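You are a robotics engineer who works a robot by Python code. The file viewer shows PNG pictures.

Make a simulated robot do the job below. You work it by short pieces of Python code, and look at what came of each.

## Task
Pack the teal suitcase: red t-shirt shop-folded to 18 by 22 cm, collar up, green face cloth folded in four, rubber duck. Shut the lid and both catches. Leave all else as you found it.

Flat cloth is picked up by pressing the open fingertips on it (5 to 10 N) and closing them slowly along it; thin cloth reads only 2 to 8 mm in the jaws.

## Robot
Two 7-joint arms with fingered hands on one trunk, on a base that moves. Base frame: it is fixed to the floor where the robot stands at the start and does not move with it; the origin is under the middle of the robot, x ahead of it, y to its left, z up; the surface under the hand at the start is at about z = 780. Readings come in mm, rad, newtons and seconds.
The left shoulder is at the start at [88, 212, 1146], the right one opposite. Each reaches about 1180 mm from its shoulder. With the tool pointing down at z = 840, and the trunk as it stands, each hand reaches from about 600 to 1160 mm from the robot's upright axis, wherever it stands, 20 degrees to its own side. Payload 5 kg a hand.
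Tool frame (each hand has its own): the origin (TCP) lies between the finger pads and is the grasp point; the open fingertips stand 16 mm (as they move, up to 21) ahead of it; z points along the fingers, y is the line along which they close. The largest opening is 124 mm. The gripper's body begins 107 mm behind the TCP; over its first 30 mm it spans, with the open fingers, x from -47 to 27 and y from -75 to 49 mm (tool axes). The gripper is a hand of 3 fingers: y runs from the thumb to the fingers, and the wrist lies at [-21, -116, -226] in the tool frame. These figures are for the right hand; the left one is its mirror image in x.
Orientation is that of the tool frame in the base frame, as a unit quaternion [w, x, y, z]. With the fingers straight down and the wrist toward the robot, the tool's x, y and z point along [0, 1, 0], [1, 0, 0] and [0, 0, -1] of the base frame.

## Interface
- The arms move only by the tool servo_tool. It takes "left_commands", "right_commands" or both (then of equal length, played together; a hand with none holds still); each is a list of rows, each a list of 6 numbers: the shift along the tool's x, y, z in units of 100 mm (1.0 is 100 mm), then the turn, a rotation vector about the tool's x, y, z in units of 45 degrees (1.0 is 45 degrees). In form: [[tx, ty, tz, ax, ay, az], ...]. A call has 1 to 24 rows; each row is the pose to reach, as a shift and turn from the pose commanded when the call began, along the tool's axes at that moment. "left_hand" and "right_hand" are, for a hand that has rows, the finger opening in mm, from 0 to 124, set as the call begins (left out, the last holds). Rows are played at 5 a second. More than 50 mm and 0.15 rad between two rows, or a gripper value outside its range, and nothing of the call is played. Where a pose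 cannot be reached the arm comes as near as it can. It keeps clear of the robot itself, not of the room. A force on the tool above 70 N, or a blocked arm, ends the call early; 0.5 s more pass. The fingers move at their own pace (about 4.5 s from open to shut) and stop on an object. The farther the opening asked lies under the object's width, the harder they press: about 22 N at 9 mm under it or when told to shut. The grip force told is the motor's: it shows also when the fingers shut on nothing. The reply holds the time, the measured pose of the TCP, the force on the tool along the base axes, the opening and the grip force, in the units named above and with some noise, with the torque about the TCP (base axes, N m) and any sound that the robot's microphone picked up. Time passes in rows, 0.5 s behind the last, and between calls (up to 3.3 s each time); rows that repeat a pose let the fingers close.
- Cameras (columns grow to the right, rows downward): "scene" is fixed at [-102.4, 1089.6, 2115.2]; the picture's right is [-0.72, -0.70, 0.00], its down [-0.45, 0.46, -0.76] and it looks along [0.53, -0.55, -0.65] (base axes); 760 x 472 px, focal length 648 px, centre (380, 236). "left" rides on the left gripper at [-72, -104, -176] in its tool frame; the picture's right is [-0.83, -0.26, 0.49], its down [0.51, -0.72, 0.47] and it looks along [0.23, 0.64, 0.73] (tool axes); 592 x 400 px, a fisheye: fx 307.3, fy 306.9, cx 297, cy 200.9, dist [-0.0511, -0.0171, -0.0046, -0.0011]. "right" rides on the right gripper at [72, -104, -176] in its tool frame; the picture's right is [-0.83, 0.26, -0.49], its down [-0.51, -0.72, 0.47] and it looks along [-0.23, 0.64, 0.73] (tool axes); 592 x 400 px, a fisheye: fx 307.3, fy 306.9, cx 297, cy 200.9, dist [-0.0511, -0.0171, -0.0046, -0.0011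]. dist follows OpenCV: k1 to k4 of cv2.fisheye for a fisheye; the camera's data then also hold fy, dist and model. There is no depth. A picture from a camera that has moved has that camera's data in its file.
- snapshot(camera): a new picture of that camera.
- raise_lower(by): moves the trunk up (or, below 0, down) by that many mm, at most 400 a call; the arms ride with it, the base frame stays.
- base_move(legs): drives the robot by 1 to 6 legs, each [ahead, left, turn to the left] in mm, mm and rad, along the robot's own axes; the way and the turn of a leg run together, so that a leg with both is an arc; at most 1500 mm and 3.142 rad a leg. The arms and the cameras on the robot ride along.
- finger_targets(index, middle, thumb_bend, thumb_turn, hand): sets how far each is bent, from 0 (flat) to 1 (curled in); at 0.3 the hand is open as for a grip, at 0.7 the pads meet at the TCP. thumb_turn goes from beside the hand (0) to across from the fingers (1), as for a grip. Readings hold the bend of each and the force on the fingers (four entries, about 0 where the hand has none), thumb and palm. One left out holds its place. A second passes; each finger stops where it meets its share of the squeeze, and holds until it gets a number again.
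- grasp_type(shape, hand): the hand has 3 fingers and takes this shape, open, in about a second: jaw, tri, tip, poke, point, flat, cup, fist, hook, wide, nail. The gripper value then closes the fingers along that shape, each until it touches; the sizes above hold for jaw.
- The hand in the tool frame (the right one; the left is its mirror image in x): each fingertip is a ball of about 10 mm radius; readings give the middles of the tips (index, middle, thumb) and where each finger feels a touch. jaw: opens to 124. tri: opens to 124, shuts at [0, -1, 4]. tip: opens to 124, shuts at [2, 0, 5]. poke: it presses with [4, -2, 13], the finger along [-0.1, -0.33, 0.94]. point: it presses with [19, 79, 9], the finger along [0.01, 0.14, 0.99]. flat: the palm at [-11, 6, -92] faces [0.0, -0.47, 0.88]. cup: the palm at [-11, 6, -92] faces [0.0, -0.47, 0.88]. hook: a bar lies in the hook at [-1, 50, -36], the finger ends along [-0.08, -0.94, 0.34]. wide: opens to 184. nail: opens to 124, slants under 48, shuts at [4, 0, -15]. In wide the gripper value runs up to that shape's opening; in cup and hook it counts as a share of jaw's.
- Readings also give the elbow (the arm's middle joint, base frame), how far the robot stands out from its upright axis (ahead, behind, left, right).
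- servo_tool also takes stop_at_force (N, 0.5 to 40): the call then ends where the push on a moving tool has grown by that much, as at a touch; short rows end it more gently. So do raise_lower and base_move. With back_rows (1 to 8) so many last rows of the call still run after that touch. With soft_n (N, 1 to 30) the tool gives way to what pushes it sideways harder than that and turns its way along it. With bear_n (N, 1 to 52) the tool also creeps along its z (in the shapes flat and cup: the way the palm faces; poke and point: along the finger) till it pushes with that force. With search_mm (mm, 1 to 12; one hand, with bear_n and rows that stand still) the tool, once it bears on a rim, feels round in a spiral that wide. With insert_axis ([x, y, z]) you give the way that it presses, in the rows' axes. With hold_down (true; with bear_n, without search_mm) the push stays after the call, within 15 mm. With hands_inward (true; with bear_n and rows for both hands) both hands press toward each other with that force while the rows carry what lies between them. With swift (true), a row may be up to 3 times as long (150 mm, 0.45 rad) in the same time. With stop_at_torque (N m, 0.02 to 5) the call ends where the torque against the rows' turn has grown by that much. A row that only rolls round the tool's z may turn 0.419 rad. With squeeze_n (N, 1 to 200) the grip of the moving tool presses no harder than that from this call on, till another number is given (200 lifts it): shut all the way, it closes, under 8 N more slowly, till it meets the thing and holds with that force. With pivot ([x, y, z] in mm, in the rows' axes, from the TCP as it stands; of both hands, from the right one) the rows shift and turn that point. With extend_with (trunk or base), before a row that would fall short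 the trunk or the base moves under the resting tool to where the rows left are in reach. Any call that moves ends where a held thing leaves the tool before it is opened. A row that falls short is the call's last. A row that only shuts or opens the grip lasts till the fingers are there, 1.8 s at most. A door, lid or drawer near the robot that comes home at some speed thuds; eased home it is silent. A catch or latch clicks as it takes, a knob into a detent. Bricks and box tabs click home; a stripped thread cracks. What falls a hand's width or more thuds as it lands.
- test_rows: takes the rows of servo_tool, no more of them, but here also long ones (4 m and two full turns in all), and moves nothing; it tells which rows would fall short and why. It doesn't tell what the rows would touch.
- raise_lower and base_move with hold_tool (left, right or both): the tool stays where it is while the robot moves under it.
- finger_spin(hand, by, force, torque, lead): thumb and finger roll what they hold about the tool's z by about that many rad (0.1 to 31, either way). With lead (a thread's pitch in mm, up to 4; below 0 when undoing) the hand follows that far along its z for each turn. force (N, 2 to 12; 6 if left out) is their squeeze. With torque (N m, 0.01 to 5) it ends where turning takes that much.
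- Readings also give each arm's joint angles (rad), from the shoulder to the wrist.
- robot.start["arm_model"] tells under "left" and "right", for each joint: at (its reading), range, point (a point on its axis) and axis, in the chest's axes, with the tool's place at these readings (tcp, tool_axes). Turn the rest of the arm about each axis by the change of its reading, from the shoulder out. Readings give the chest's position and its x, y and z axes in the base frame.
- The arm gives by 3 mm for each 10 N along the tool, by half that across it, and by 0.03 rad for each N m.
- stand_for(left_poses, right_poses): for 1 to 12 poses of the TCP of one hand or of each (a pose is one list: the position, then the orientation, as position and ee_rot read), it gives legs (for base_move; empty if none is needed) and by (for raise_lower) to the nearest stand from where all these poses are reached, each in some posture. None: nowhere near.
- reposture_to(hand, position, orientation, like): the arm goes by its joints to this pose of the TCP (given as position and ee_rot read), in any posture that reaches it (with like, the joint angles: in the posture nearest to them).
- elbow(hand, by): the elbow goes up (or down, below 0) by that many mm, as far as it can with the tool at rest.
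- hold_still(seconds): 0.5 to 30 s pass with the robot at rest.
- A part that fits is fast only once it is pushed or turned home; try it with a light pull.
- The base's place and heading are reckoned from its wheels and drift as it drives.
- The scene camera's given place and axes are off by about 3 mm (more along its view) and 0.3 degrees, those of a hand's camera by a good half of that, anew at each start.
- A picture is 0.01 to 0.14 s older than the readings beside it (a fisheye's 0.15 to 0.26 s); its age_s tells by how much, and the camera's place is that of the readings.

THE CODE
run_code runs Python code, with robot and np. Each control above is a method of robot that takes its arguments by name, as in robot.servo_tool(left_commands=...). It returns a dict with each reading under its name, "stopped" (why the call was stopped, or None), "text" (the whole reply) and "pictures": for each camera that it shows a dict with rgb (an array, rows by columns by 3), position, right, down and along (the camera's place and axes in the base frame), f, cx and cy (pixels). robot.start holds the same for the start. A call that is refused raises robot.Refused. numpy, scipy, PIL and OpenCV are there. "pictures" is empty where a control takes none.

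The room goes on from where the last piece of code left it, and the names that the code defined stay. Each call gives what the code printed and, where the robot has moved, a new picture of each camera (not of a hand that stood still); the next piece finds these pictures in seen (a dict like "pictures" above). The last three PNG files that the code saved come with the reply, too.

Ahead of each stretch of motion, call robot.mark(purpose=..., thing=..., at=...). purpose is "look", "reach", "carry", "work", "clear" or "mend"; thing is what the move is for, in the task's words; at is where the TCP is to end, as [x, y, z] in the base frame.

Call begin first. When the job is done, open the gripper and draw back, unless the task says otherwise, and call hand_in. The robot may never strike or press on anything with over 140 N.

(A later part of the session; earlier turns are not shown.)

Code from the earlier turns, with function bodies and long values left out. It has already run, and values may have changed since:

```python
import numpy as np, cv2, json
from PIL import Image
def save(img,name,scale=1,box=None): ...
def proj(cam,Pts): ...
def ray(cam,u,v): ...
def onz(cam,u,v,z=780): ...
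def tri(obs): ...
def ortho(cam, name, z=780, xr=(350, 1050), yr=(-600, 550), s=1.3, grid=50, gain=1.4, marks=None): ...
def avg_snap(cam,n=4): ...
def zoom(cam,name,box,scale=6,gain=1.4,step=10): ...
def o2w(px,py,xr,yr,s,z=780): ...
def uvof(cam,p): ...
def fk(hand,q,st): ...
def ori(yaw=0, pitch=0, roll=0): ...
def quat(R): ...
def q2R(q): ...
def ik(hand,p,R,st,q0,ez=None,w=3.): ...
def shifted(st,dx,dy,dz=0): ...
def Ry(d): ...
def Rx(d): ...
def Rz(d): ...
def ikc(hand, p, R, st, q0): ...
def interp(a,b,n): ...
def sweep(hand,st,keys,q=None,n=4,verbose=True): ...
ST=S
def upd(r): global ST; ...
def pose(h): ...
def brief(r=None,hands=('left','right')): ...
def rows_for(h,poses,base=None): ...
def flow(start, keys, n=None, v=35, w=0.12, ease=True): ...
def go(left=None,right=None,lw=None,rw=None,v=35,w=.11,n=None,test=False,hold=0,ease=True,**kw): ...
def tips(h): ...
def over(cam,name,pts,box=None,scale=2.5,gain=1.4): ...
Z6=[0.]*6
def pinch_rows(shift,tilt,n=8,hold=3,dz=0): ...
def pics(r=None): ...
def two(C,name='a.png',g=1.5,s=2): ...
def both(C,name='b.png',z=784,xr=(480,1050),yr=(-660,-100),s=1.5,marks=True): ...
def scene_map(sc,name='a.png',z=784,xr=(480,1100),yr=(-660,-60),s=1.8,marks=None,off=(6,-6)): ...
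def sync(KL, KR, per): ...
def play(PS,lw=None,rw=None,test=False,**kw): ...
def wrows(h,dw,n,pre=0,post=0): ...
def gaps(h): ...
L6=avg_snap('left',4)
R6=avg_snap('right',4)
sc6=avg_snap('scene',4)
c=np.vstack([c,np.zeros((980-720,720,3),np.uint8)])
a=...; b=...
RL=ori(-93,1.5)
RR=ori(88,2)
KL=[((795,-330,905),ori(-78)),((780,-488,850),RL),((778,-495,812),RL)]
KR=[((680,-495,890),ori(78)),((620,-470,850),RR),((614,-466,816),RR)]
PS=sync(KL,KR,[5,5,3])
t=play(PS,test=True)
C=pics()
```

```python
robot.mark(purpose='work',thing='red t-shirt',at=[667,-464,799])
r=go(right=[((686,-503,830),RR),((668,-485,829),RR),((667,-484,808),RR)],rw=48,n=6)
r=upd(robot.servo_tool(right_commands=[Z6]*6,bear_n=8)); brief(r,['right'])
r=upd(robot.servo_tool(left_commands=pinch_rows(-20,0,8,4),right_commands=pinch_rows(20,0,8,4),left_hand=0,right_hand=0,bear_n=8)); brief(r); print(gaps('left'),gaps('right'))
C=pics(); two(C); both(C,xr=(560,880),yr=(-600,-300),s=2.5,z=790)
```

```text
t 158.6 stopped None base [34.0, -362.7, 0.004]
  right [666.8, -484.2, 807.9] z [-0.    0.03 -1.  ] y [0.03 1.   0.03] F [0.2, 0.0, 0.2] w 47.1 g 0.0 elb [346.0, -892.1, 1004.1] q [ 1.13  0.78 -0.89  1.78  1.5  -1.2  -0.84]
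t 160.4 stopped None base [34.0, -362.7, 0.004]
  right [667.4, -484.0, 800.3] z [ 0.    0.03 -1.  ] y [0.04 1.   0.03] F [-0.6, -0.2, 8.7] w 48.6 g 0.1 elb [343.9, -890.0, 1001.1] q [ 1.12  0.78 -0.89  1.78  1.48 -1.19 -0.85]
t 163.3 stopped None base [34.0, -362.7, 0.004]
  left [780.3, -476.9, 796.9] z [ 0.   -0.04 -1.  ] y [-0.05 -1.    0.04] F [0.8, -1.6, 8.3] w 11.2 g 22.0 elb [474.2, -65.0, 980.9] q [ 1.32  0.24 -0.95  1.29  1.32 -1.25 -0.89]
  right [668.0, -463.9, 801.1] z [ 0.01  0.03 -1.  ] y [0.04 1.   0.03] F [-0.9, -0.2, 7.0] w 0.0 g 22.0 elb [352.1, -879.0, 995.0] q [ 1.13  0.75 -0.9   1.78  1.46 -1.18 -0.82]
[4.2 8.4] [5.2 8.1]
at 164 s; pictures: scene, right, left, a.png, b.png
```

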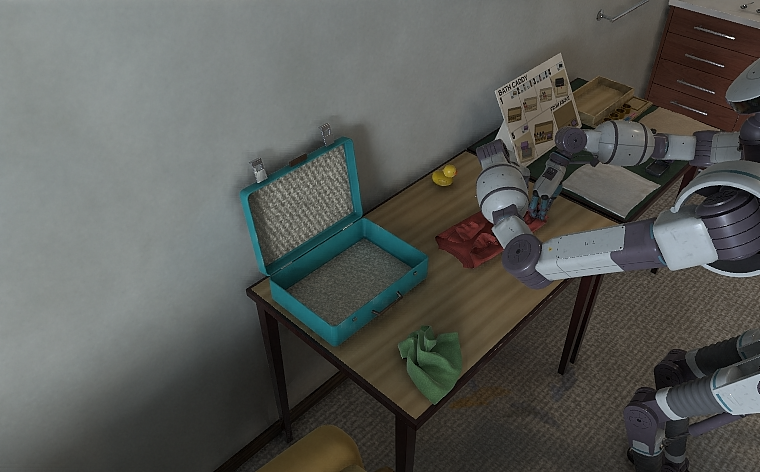

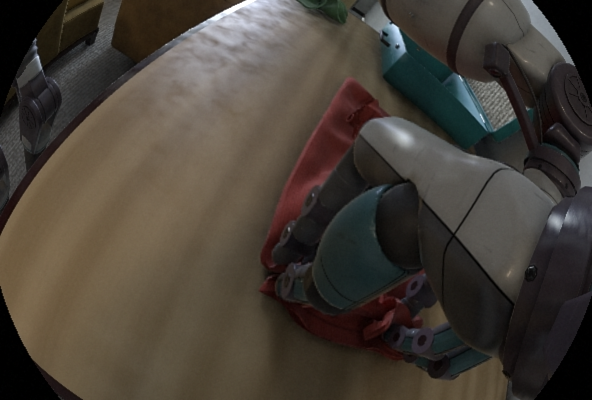

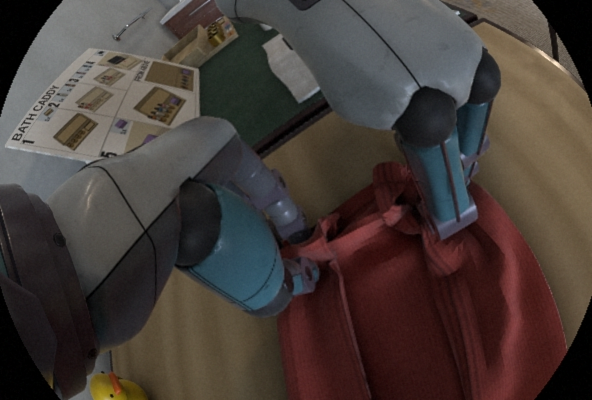

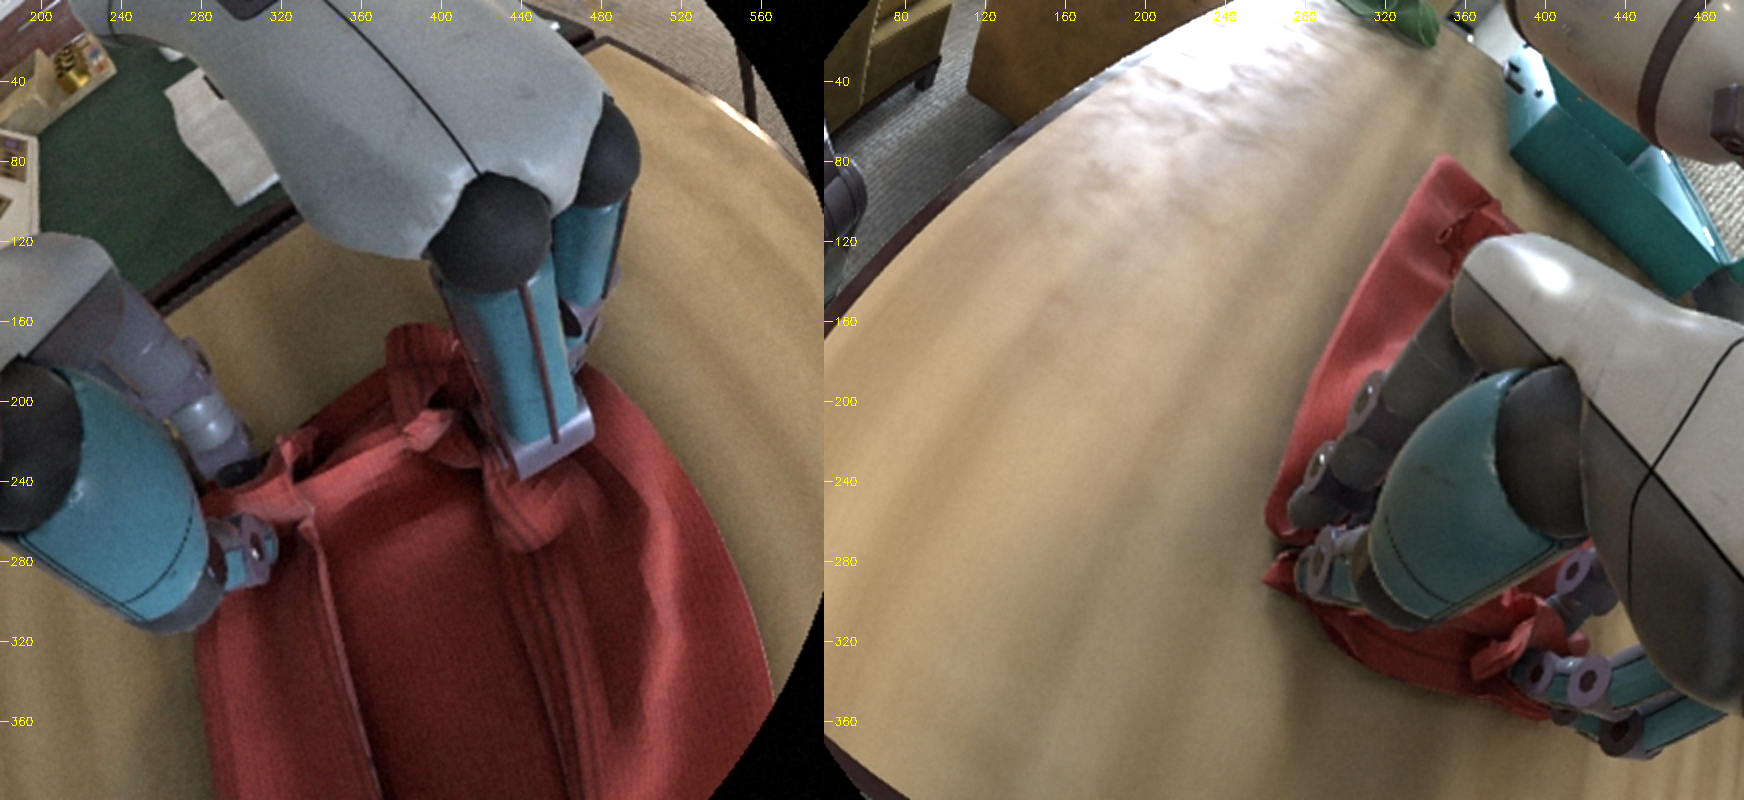

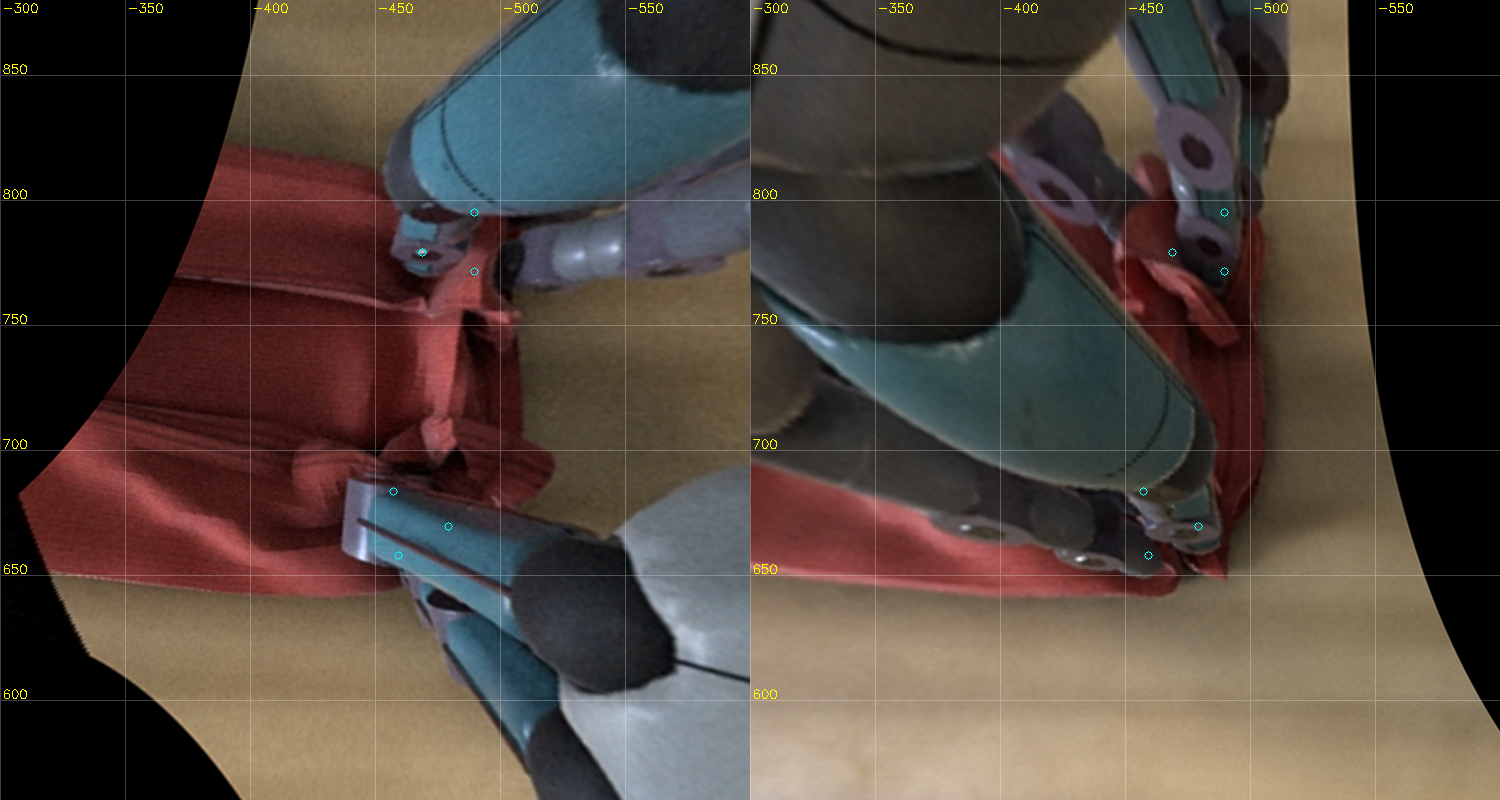

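```python
robot.mark(purpose='work',thing='red t-shirt',at=[798,-238,855])
ks=[((781,-466,836),-5),((784,-425,890),-13),((790,-347,922),-22),((795,-277,897),-30),((798,-240,860),-35)]
KL=[(p,Rx(a)@ori(-93)) for p,a in ks]; KR=[((p[0]-113,p[1]+11,p[2]+2),Rx(a*.85)@ori(88)) for p,a in ks]
PS=sync(KL,KR,[3,3,4,3,3]); t=play(PS,test=True)
sweep('left',ST,KL,n=2);sweep('right',ST,KR,n=2)
if t.startswith('every row'):
    r=play(PS); print(gaps('left'),gaps('right'))
    C=pics(); two(C,s=2.2); both(C,xr=(550,950),yr=(-500,0),s=1.7,z=797); scene_map(avg_snap('scene',3),'c.png',xr=(550,950),yr=(-500,0),z=797);
```

```text
16 every row is in reach
left fingertips at the last pose, as now bent (base frame): [[790.0, -252.0, 860.0], [814.0, -252.0, 860.0], [798.0, -233.0, 851.0]]
right fingertips at the last pose, as now bent (base frame): [[680.0, -227.0, 852.0], [700.0, -226.0, 852.0], [689.0, -245.0, 862.0]]
   left [ 781 -466  836] [ 1.33  0.27 -0.91  1.34  1.38 -1.28 -0.89] err 0 marg 0.67 j2 elbow [473. -49. 988.]
   left [ 784 -425  890] [ 1.3   0.35 -0.8   1.41  1.51 -1.3  -0.94] err 0 marg 0.71 j6 elbow [461. -10. 988.]
   left [ 790 -347  922] [ 1.24  0.45 -0.66  1.43  1.69 -1.33 -1.07] err 0 marg 0.67 j6 elbow [433.  38. 982.]
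   left [ 795 -277  897] [ 1.16  0.5  -0.55  1.33  1.83 -1.38 -1.27] err 0 marg 0.63 j6 elbow [403.  61. 965.]
   left [ 798 -240  860] [ 1.12  0.5  -0.49  1.22  1.91 -1.42 -1.42] err 0 marg 0.58 j6 elbow [390.  61. 952.]
   right [ 668 -455  838] [ 1.22  0.72 -0.94  1.82  1.39 -1.29 -0.69] err 0 marg 0.69 j4 elbow [ 379. -869. 1013.]
   right [ 671 -414  892] [ 1.35  0.63 -0.99  1.85  1.32 -1.44 -0.52] err 0 marg 0.56 j6 elbow [ 430. -831. 1034.]
   right [ 677 -336  924] [ 1.48  0.44 -1.08  1.77  1.24 -1.58 -0.37] err 0 marg 0.43 j6 elbow [ 491. -749. 1054.]
   right [ 682 -266  899] [ 1.52  0.27 -1.18  1.63  1.15 -1.63 -0.32] err 0 marg 0.38 j6 elbow [ 519. -668. 1058.]
   right [ 685 -229  862] [ 1.52  0.17 -1.25  1.51  1.1  -1.62 -0.31] err 0 marg 0.38 j6 elbow [ 525. -619. 1054.]
t 167.9 stopped None base [34.0, -362.7, 0.004]
  left [798.9, -239.3, 856.7] z [-0.   -0.56 -0.83] y [-0.05 -0.83  0.56] F [0.0, -0.2, -0.9] w 8.9 g 22.0 elb [392.2, 62.0, 953.1] q [ 1.12  0.5  -0.5   1.22  1.9  -1.43 -1.42]
  right [685.5, -229.0, 858.9] z [-0.01 -0.49 -0.87] y [ 0.03  0.87 -0.49] F [0.0, -0.1, 0.1] w 0.0 g 21.7 elb [525.0, -619.1, 1051.0] q [ 1.52  0.16 -1.25  1.51  1.1  -1.62 -0.32]
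[4.1 6.8] [3.9 6.2]
at 168 s; pictures: scene, right, left, a.png, b.png, c.png
```

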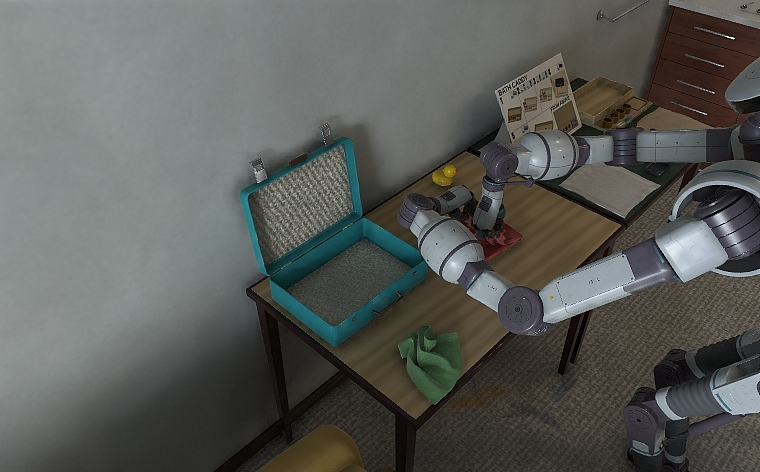

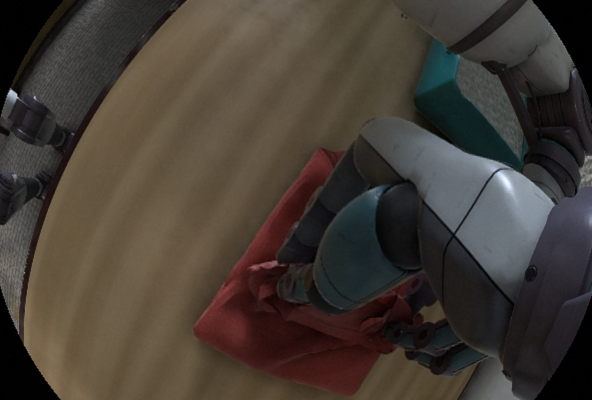

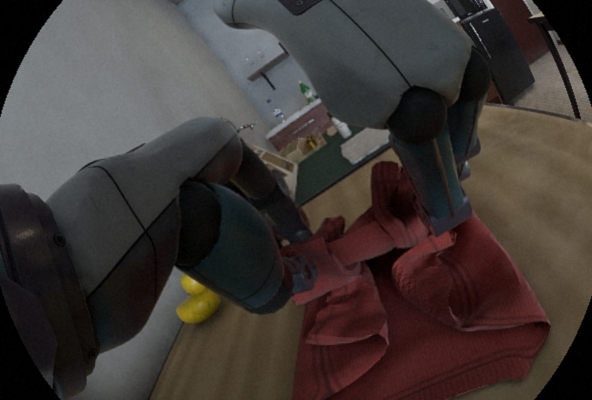

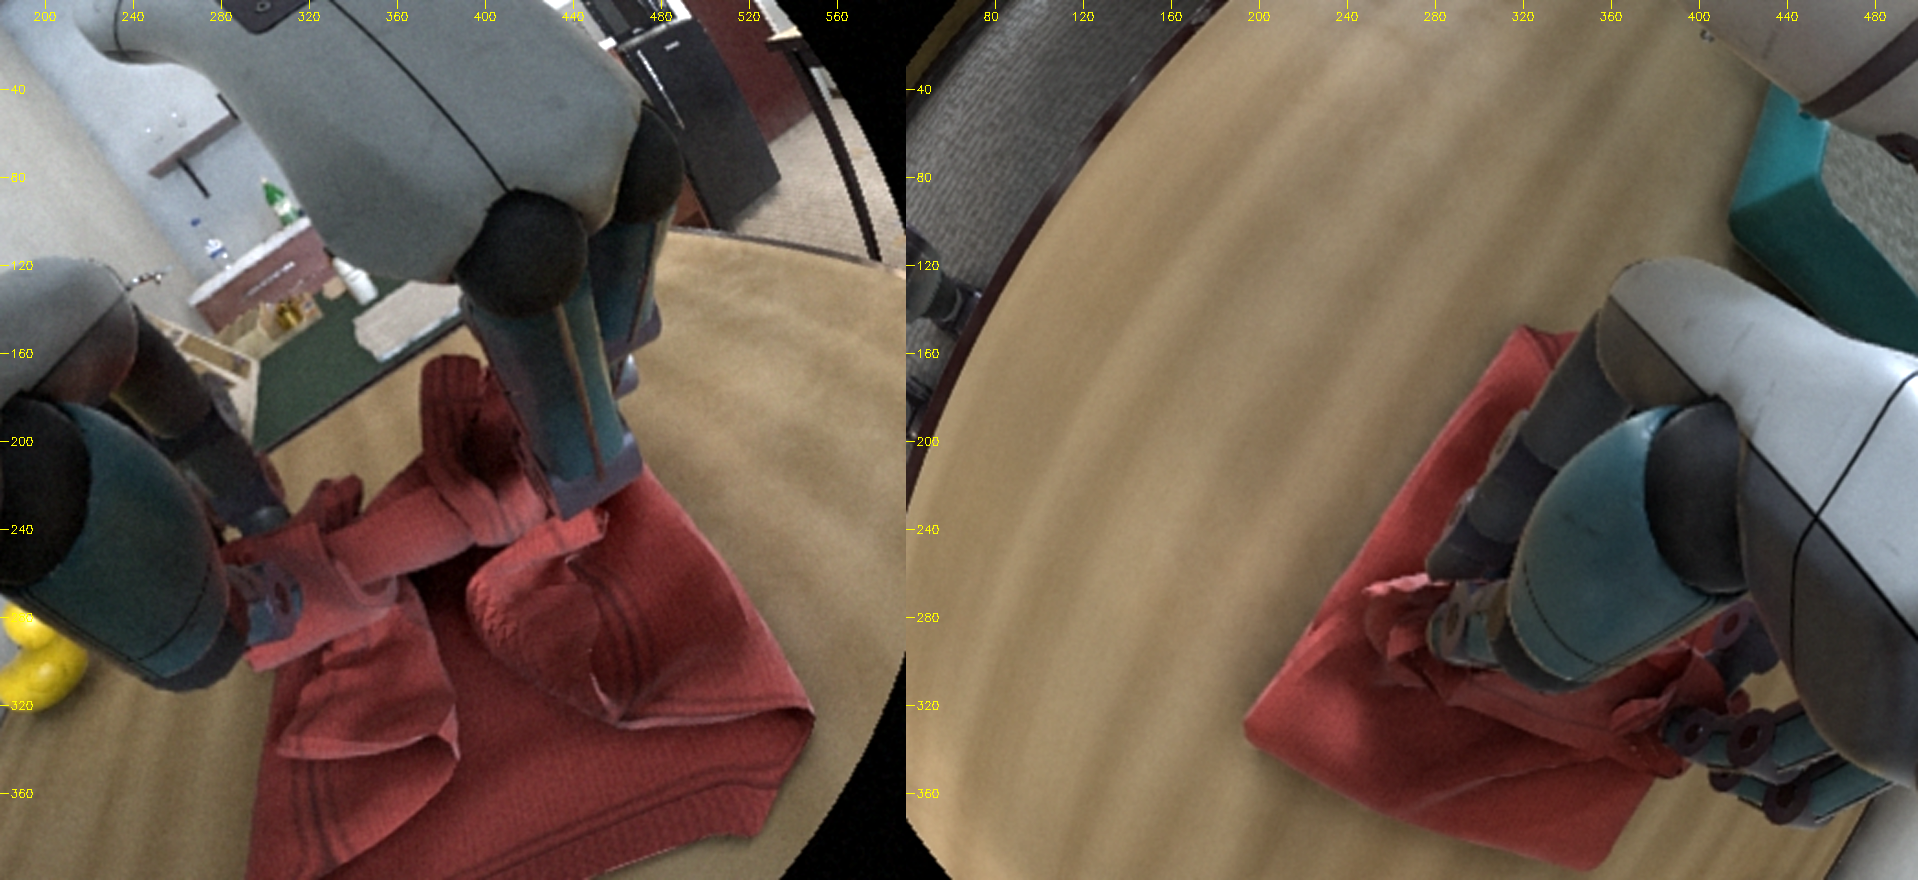

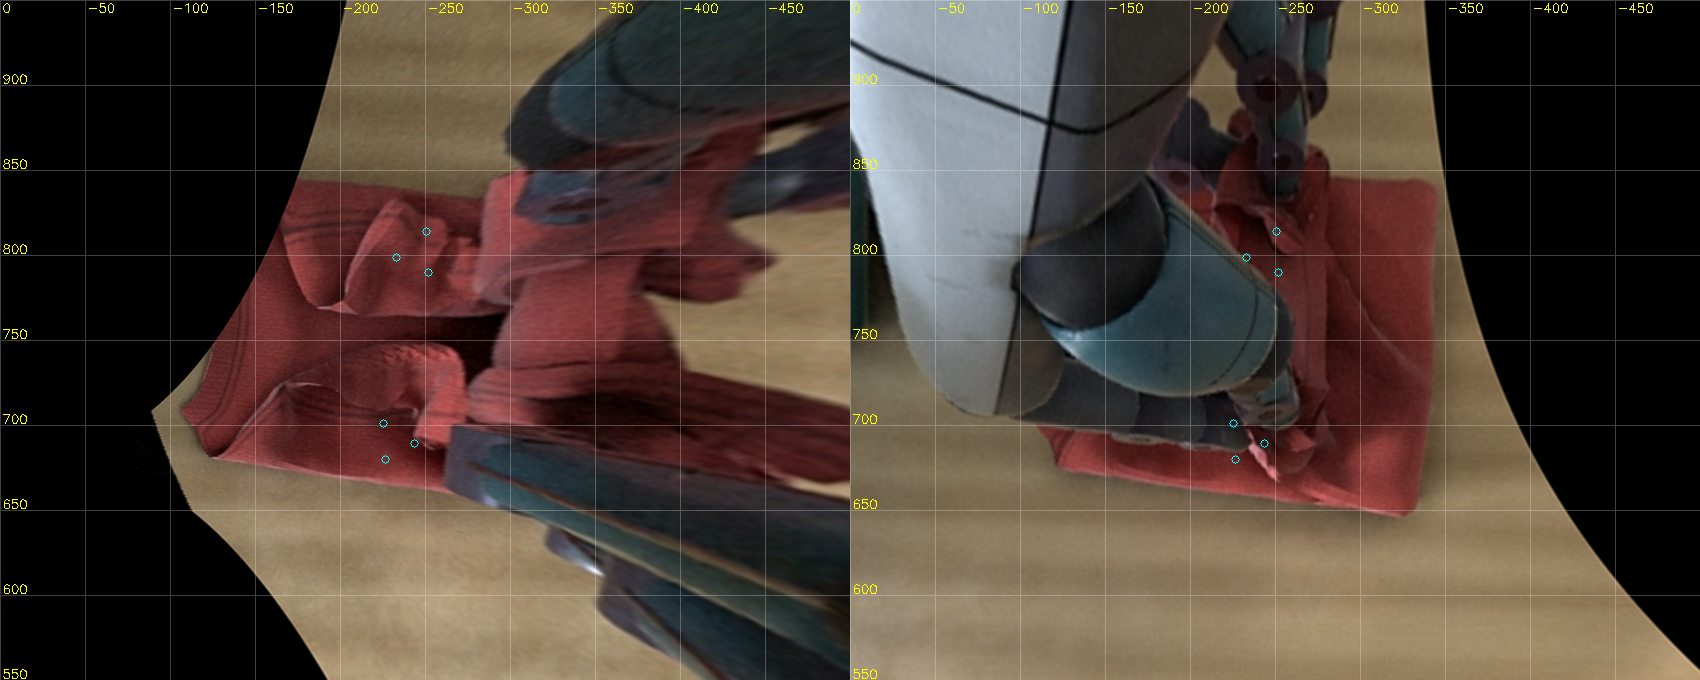

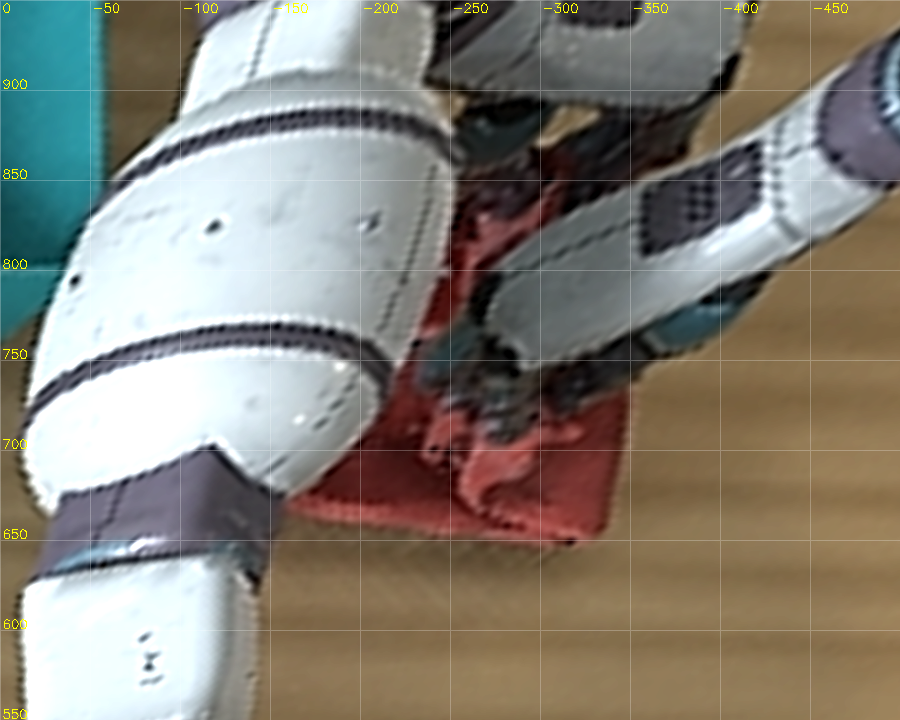

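```python
robot.mark(purpose='work',thing='red t-shirt',at=[801,-220,850])
r=go(left=[((801,-220,851),Rx(-38)@ori(-93))],right=[((688,-210,852),Rx(-33)@ori(88))],n=3)
robot.mark(purpose='clear',thing='red t-shirt',at=[810,-290,930])
pl,Rl=pose('left');pr,Rr=pose('right')
r=go(left=[(pl+[0,6,6],Rl)],right=[(pr+[0,6,6],Rr)],lw=54,rw=54,n=7,ease=False)
KL=[((802,-195,885),Rx(-32)@ori(-93)),((806,-225,925),Rx(-14)@ori(-93)),((808,-290,925),ori(-93,1.5))]
KR=[((688,-187,885),Rx(-27)@ori(88)),((680,-215,925),Rx(-12)@ori(88)),((674,-280,925),ori(87,2))]
r=play(sync(KL,KR,[3,3,4]))
C=pics(); two(C,s=2.2); both(C,xr=(580,920),yr=(-420,-40),s=2.2,z=800); scene_map(avg_snap('scene',3),'c.png',xr=(550,950),yr=(-500,0),z=800);
```

```text
t 169.0 stopped None base [34.0, -362.7, 0.004]
  left [801.9, -219.4, 850.9] z [-0.   -0.62 -0.78] y [-0.06 -0.78  0.62] F [0.1, -0.1, -1.0] w 8.9 g 22.4 elb [389.9, 62.2, 951.8] q [ 1.11  0.49 -0.47  1.15  1.96 -1.46 -1.5 ]
  right [687.6, -209.8, 851.9] z [ 0.01 -0.54 -0.84] y [ 0.04  0.84 -0.54] F [0.0, -0.1, 0.0] w 0.0 g 22.0 elb [528.8, -588.9, 1056.2] q [ 1.53  0.1  -1.28  1.44  1.06 -1.64 -0.31]
t 170.8 stopped None base [34.0, -362.7, 0.004]
  left [800.6, -213.6, 856.2] z [-0.   -0.62 -0.78] y [-0.06 -0.78  0.62] F [-0.1, -0.3, -0.9] w 53.6 g 0.0 elb [387.9, 66.0, 953.0] q [ 1.11  0.5  -0.46  1.16  1.97 -1.47 -1.49]
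  right [687.8, -203.2, 858.0] z [ 0.01 -0.54 -0.84] y [ 0.04  0.84 -0.54] F [-0.1, -0.3, 0.5] w 52.8 g 0.0 elb [529.9, -582.9, 1058.9] q [ 1.54  0.09 -1.28  1.44  1.07 -1.65 -0.3 ]
t 174.1 stopped None base [34.0, -362.7, 0.004]
  left [809.4, -291.5, 925.1] z [-0.   -0.03 -1.  ] y [-0.05 -1.    0.03] F [-0.4, 0.1, -0.6] w 53.6 g 0.1 elb [468.1, 49.0, 1037.1] q [ 1.4   0.48 -0.79  1.4   1.5  -1.49 -0.95]
  right [674.5, -281.3, 925.5] z [ 0.    0.03 -1.  ] y [0.05 1.   0.03] F [-0.1, 0.1, 0.1] w 52.8 g 0.0 elb [457.0, -753.1, 1002.1] q [ 1.32  0.44 -0.94  1.8   1.3  -1.34 -0.45]
at 174 s; pictures: scene, right, left, a.png, b.png, c.png
```

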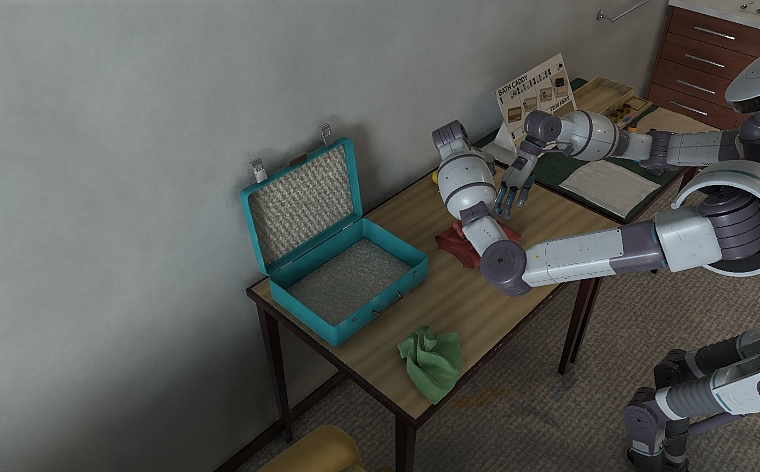

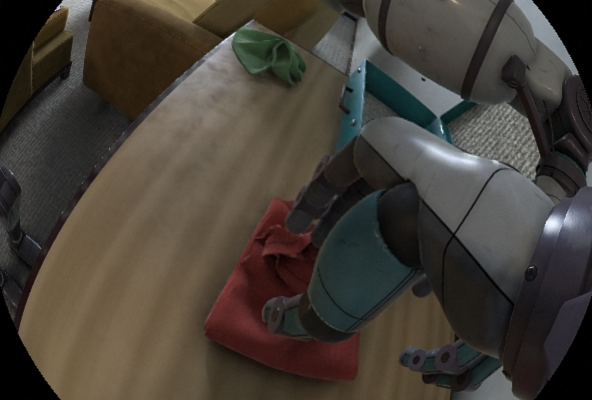

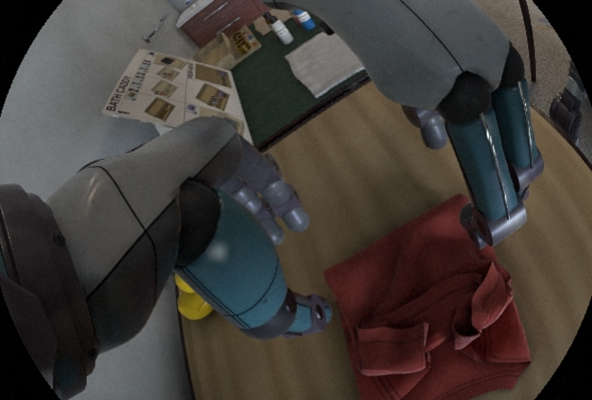

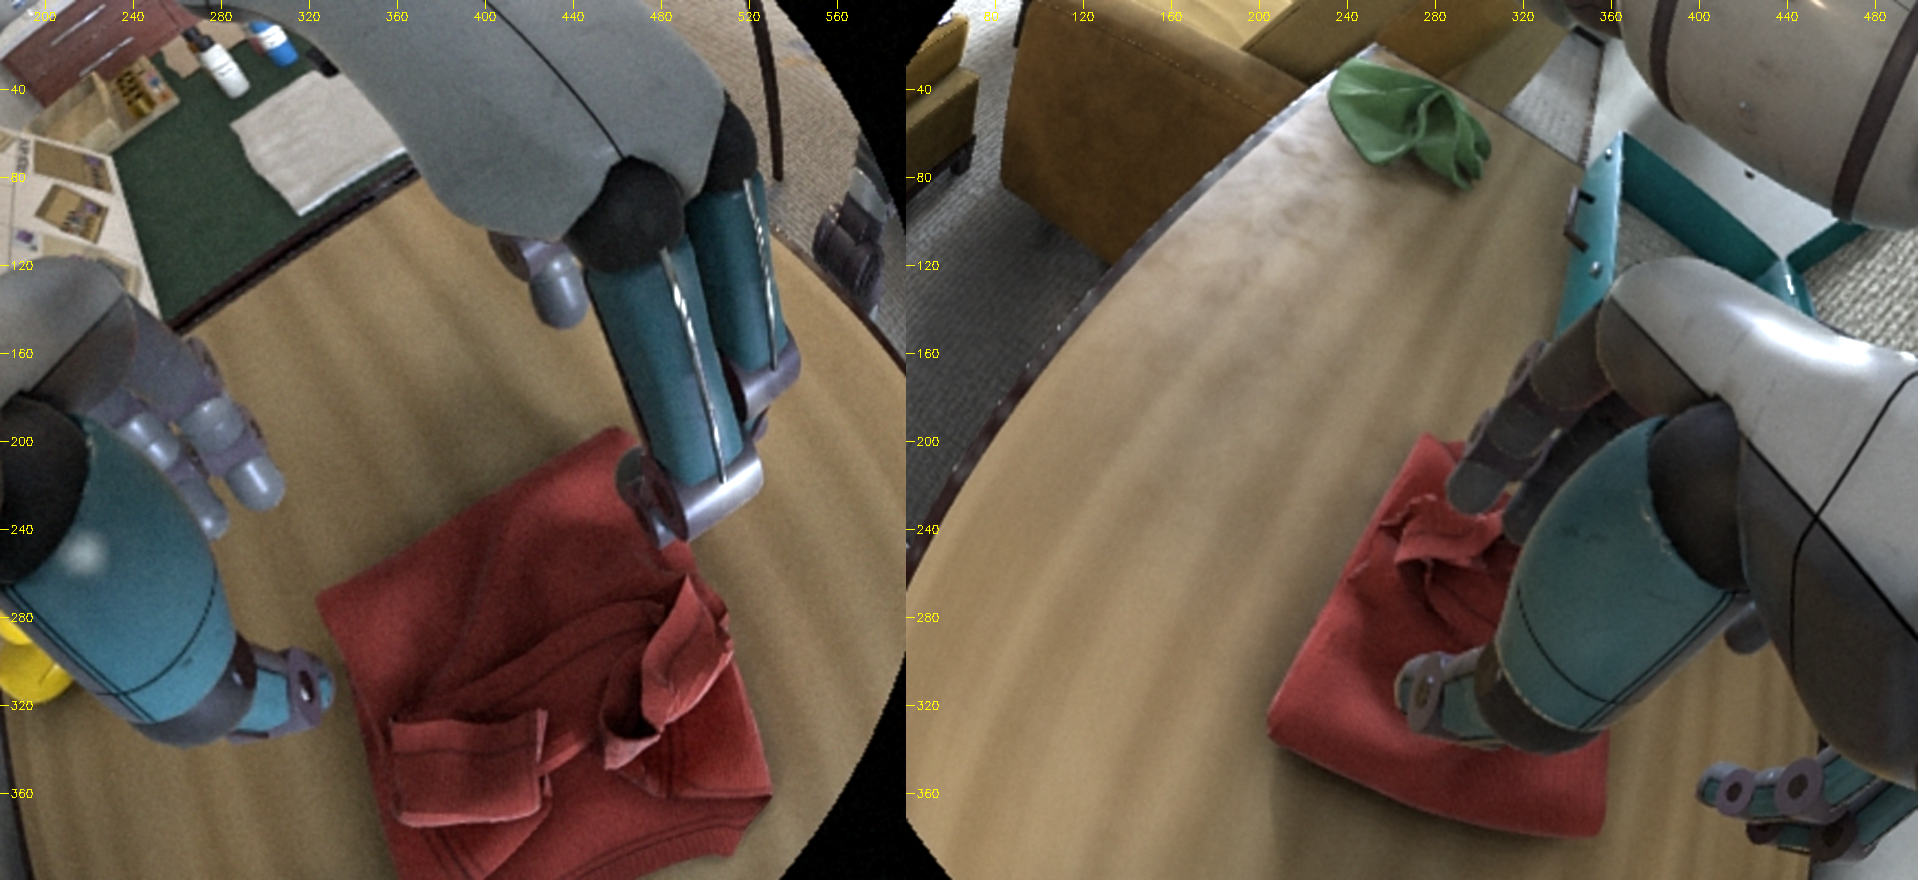

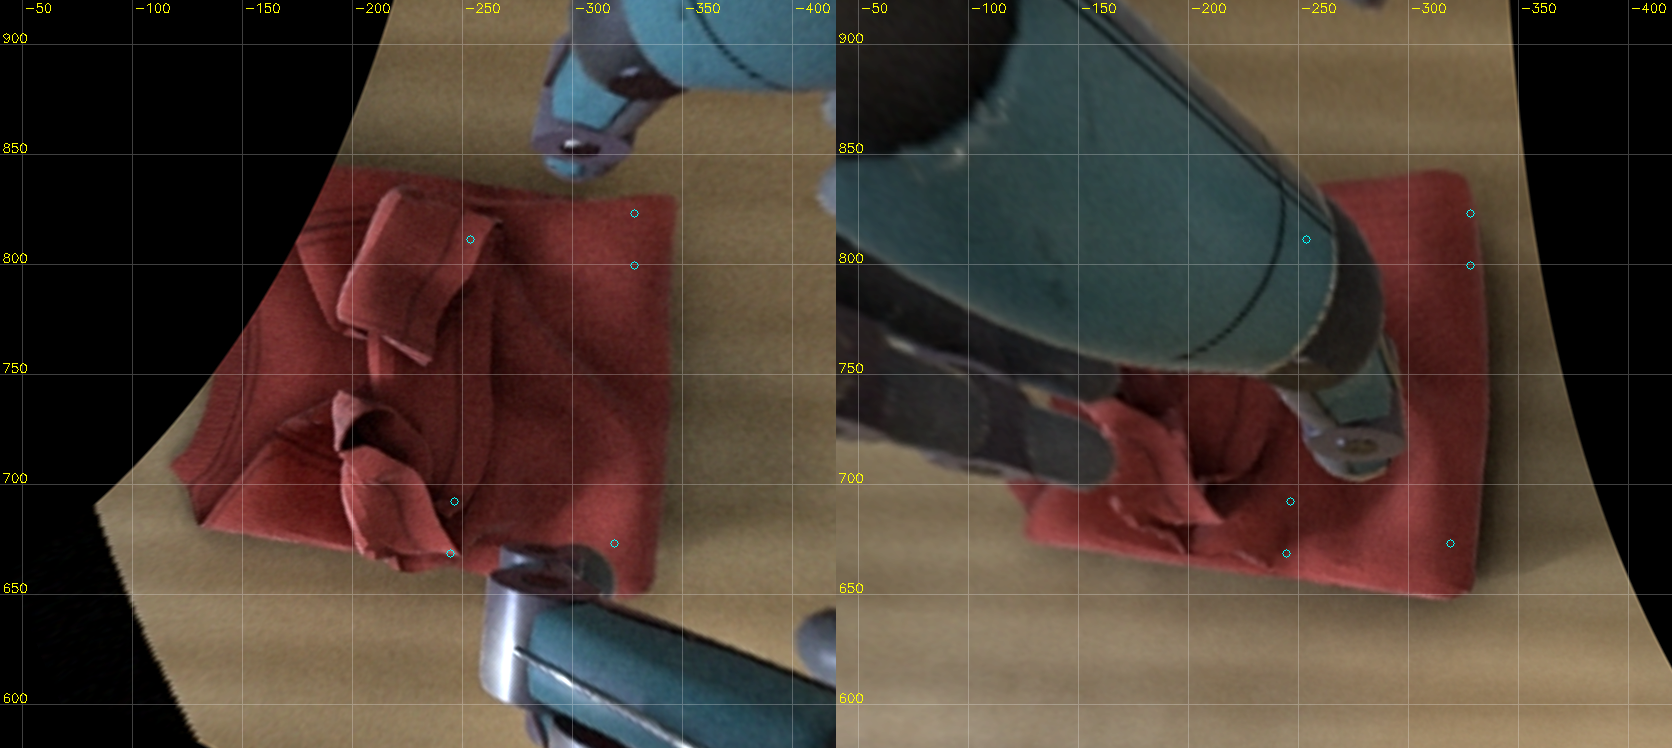

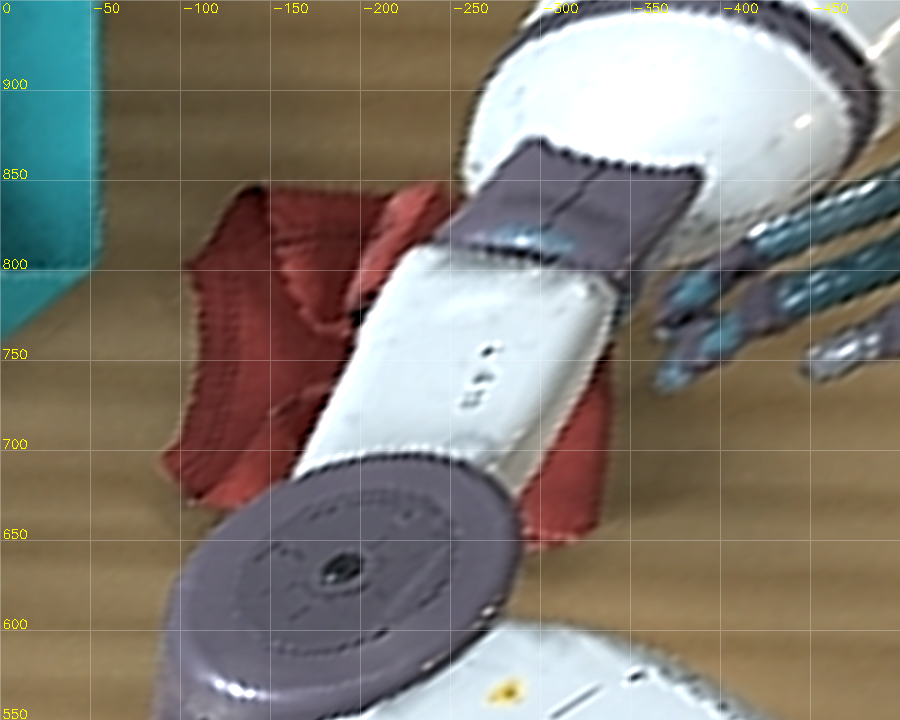

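```python
ksc=[((0,-318,800),0),((0,-270,920),-5),((0,-190,1060),-5),((0,-100,1115),-5),((0,50,1110),-8),((0,70,1010),-12),((0,235,838),-25)]
xs=[805,812,850,900,937,937,937]
for bx,by in ((90,0),(90,-60),(120,-20)):
    st=shifted(ST,bx-34,by+363); print(bx,by)
    KL=[((x,p[1]-8,p[2]),Rx(a)@ori(-90)) for x,(p,a) in zip(xs,ksc)]; KR=[((x-130,p[1],p[2]),Rx(a)@ori(90)) for x,(p,a) in zip(xs,ksc)]
    sweep('left',st,KL,n=3); sweep('right',st,KR,n=3)
```

```text
90 0
   left [ 805 -326  800] [ 1.38 -0.1  -1.05  1.06  1.14 -1.16 -0.69] err 0 marg 0.30 j2 elbow [ 546.  132. 1003.]
   left [ 812 -278  920] [ 1.43  0.02 -0.96  1.29  1.23 -1.27 -0.61] err 0 marg 0.42 j2 elbow [ 566.  192. 1023.]
   left [ 850 -198 1060] [ 1.58  0.1  -0.85  1.33  1.36 -1.45 -0.59] err 0 marg 0.50 j2 elbow [ 599.  234. 1091.]
   left [ 900 -108 1115] [ 1.67  0.18 -0.77  1.23  1.45 -1.54 -0.7 ] err 0 marg 0.46 j6 elbow [ 609.  272. 1132.]
   left [ 937   42 1110] [ 1.64  0.34 -0.67  1.17  1.55 -1.62 -0.9 ] err 0 marg 0.39 j6 elbow [ 591.  350. 1129.]
   left [ 937   62 1010] [ 1.5   0.37 -0.65  1.17  1.56 -1.53 -1.03] err 0 marg 0.48 j6 elbow [ 562.  366. 1070.]
   left [937 227 838] [ 1.34  0.45 -0.5   0.79  1.74 -1.58 -1.57] err 0 marg 0.43 j6 elbow [ 517.  404. 1019.]
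   right [ 675 -318  800] [ 0.93  1.07 -0.7   1.79  1.71 -1.24 -1.18] err 0 marg 0.73 j4 elbow [ 296. -621. 1060.]
   right [ 682 -270  920] [ 1.13  1.04 -0.71  1.94  1.65 -1.41 -0.89] err 0 marg 0.58 j4 elbow [ 343. -613. 1083.]
   right [ 720 -190 1060] [ 1.42  0.86 -0.73  1.9   1.68 -1.6  -0.65] err 0 marg 0.41 j6 elbow [ 446. -556. 1105.]
   right [ 770 -100 1115] [ 1.59  0.64 -0.79  1.76  1.63 -1.66 -0.55] err 0 marg 0.35 j6 elbow [ 530. -476. 1128.]
   right [ 807   50 1110] [ 1.69  0.36 -0.93  1.57  1.49 -1.63 -0.47] err 0 marg 0.38 j6 elbow [ 597. -352. 1147.]
   right [ 807   70 1010] [ 1.61  0.33 -1.02  1.55  1.38 -1.56 -0.49] err 0 marg 0.44 j6 elbow [ 588. -338. 1107.]
   right [807 235 838] [ 1.58 -0.06 -1.27  1.1   1.15 -1.46 -0.5 ] err 0 marg 0.34 j2 elbow [ 591. -148. 1079.]
90 -60
   left [ 805 -326  800] [ 1.34  0.01 -1.03  1.19  1.16 -1.2  -0.69] err 0 marg 0.41 j2 elbow [542. 127. 986.]
   left [ 812 -278  920] [ 1.4   0.12 -0.92  1.39  1.26 -1.31 -0.62] err 0 marg 0.52 j2 elbow [ 558.  182. 1011.]
   left [ 850 -198 1060] [ 1.56  0.2  -0.81  1.4   1.4  -1.48 -0.61] err 0 marg 0.53 j6 elbow [ 591.  221. 1082.]
   left [ 900 -108 1115] [ 1.64  0.26 -0.74  1.28  1.49 -1.58 -0.73] err 0 marg 0.43 j6 elbow [ 600.  254. 1125.]
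   left [ 937   42 1110] [ 1.63  0.41 -0.65  1.16  1.59 -1.65 -0.95] err 0 marg 0.35 j6 elbow [ 580.  322. 1130.]
   left [ 937   62 1010] [ 1.49  0.44 -0.62  1.15  1.6  -1.57 -1.08] err 0 marg 0.44 j6 elbow [ 552.  337. 1073.]
   left [937 227 838] [ 1.39  0.48 -0.5   0.66  1.75 -1.64 -1.66] err 0 marg 0.36 j6 elbow [ 523.  358. 1041.]
   right [ 675 -318  800] [ 0.96  1.01 -0.75  1.84  1.62 -1.22 -1.06] err 0 marg 0.67 j4 elbow [ 317. -663. 1041.]
   right [ 682 -270  920] [ 1.17  0.95 -0.76  1.97  1.58 -1.41 -0.77] err 0 marg 0.54 j4 elbow [ 374. -647. 1064.]
   right [ 720 -190 1060] [ 1.45  0.76 -0.77  1.92  1.62 -1.59 -0.56] err 0 marg 0.42 j6 elbow [ 478. -583. 1098.]
   right [ 770 -100 1115] [ 1.62  0.55 -0.84  1.74  1.58 -1.64 -0.49] err 0 marg 0.37 j6 elbow [ 554. -497. 1128.]
   right [ 807   50 1110] [ 1.72  0.26 -0.96  1.51  1.45 -1.6  -0.43] err 0 marg 0.40 j6 elbow [ 610. -365. 1153.]
   right [ 807   70 1010] [ 1.64  0.23 -1.06  1.48  1.35 -1.54 -0.46] err 0 marg 0.47 j6 elbow [ 602. -350. 1113.]
   right [807 235 838] [ 1.65 -0.19 -1.37  0.92  1.23 -1.38 -0.5 ] err 0 marg 0.22 j2 elbow [ 590. -148. 1110.]
120 -20
   left [ 805 -326  800] [ 1.33 -0.03 -1.06  1.22  1.11 -1.19 -0.62] err 0 marg 0.37 j2 elbow [566. 145. 981.]
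   left [ 812 -278  920] [ 1.38  0.08 -0.95  1.43  1.21 -1.3  -0.55] err 0 marg 0.48 j2 elbow [ 585.  199. 1004.]
   left [ 850 -198 1060] [ 1.54  0.15 -0.83  1.46  1.35 -1.47 -0.53] err 0 marg 0.54 j6 elbow [ 619.  240. 1073.]
   left [ 900 -108 1115] [ 1.62  0.23 -0.75  1.37  1.45 -1.56 -0.64] err 0 marg 0.44 j6 elbow [ 629.  279. 1113.]
   left [ 937   42 1110] [ 1.59  0.4  -0.64  1.29  1.56 -1.63 -0.84] err 0 marg 0.38 j6 elbow [ 605.  357. 1110.]
   left [ 937   62 1010] [ 1.44  0.43 -0.62  1.29  1.58 -1.54 -0.98] err 0 marg 0.47 j6 elbow [ 572.  374. 1052.]
   left [937 227 838] [ 1.26  0.51 -0.46  0.93  1.76 -1.58 -1.52] err 0 marg 0.43 j6 elbow [ 516.  412. 1000.]
   right [ 675 -318  800] [ 0.89  1.11 -0.71  1.88  1.69 -1.18 -1.12] err 0 marg 0.63 j4 elbow [ 312. -650. 1069.]
   right [ 682 -270  920] [ 1.1   1.07 -0.72  2.03  1.63 -1.37 -0.82] err 0 marg 0.49 j4 elbow [ 362. -639. 1086.]
   right [ 720 -190 1060] [ 1.41  0.87 -0.73  1.99  1.68 -1.58 -0.58] err 0 marg 0.43 j6 elbow [ 471. -580. 1104.]
   right [ 770 -100 1115] [ 1.58  0.64 -0.8   1.84  1.63 -1.64 -0.48] err 0 marg 0.37 j6 elbow [ 557. -497. 1125.]
   right [ 807   50 1110] [ 1.69  0.35 -0.95  1.64  1.49 -1.62 -0.39] err 0 marg 0.39 j6 elbow [ 627. -369. 1143.]
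   right [ 807   70 1010] [ 1.61  0.33 -1.05  1.62  1.37 -1.56 -0.42] err 0 marg 0.45 j6 elbow [ 618. -355. 1103.]
   right [807 235 838] [ 1.57 -0.07 -1.3   1.16  1.14 -1.46 -0.43] err 0 marg 0.34 j2 elbow [ 618. -164. 1074.]
at 174 s; pictures: none, as the robot has not moved
```

```python
robot.mark(purpose='reach',thing='red t-shirt',at=[805,-326,900])
r=upd(robot.base_move(legs=[[62,340,0]],hold_tool='both')); brief(r); print(r['stands out'])
C=pics(); both(C,xr=(580,920),yr=(-420,-40),s=2.2,z=800)
ortho(C['right'],'a.png',z=865,xr=(650,1100),yr=(-100,450),s=2,gain=1.6);
```

```text
t 181.7 stopped None base [87.6, -23.4, 0.003]
  left [807.3, -293.6, 925.7] z [-0.   -0.03 -1.  ] y [-0.05 -1.    0.03] F [-0.3, 0.1, -0.5] w 53.6 g 0.2 elb [574.9, 168.8, 1035.1] q [ 1.46  0.02 -0.98  1.3   1.24 -1.33 -0.62]
  right [672.3, -284.5, 924.9] z [-0.    0.03 -1.  ] y [0.05 1.   0.03] F [-0.1, 0.0, 0.0] w 52.8 g 0.1 elb [321.9, -647.0, 1079.0] q [ 1.03  1.07 -0.63  1.96  1.72 -1.32 -0.89]
[810.0, 260.0, 290.0, 720.0]
at 182 s; pictures: scene, right, b.png, a.png
```

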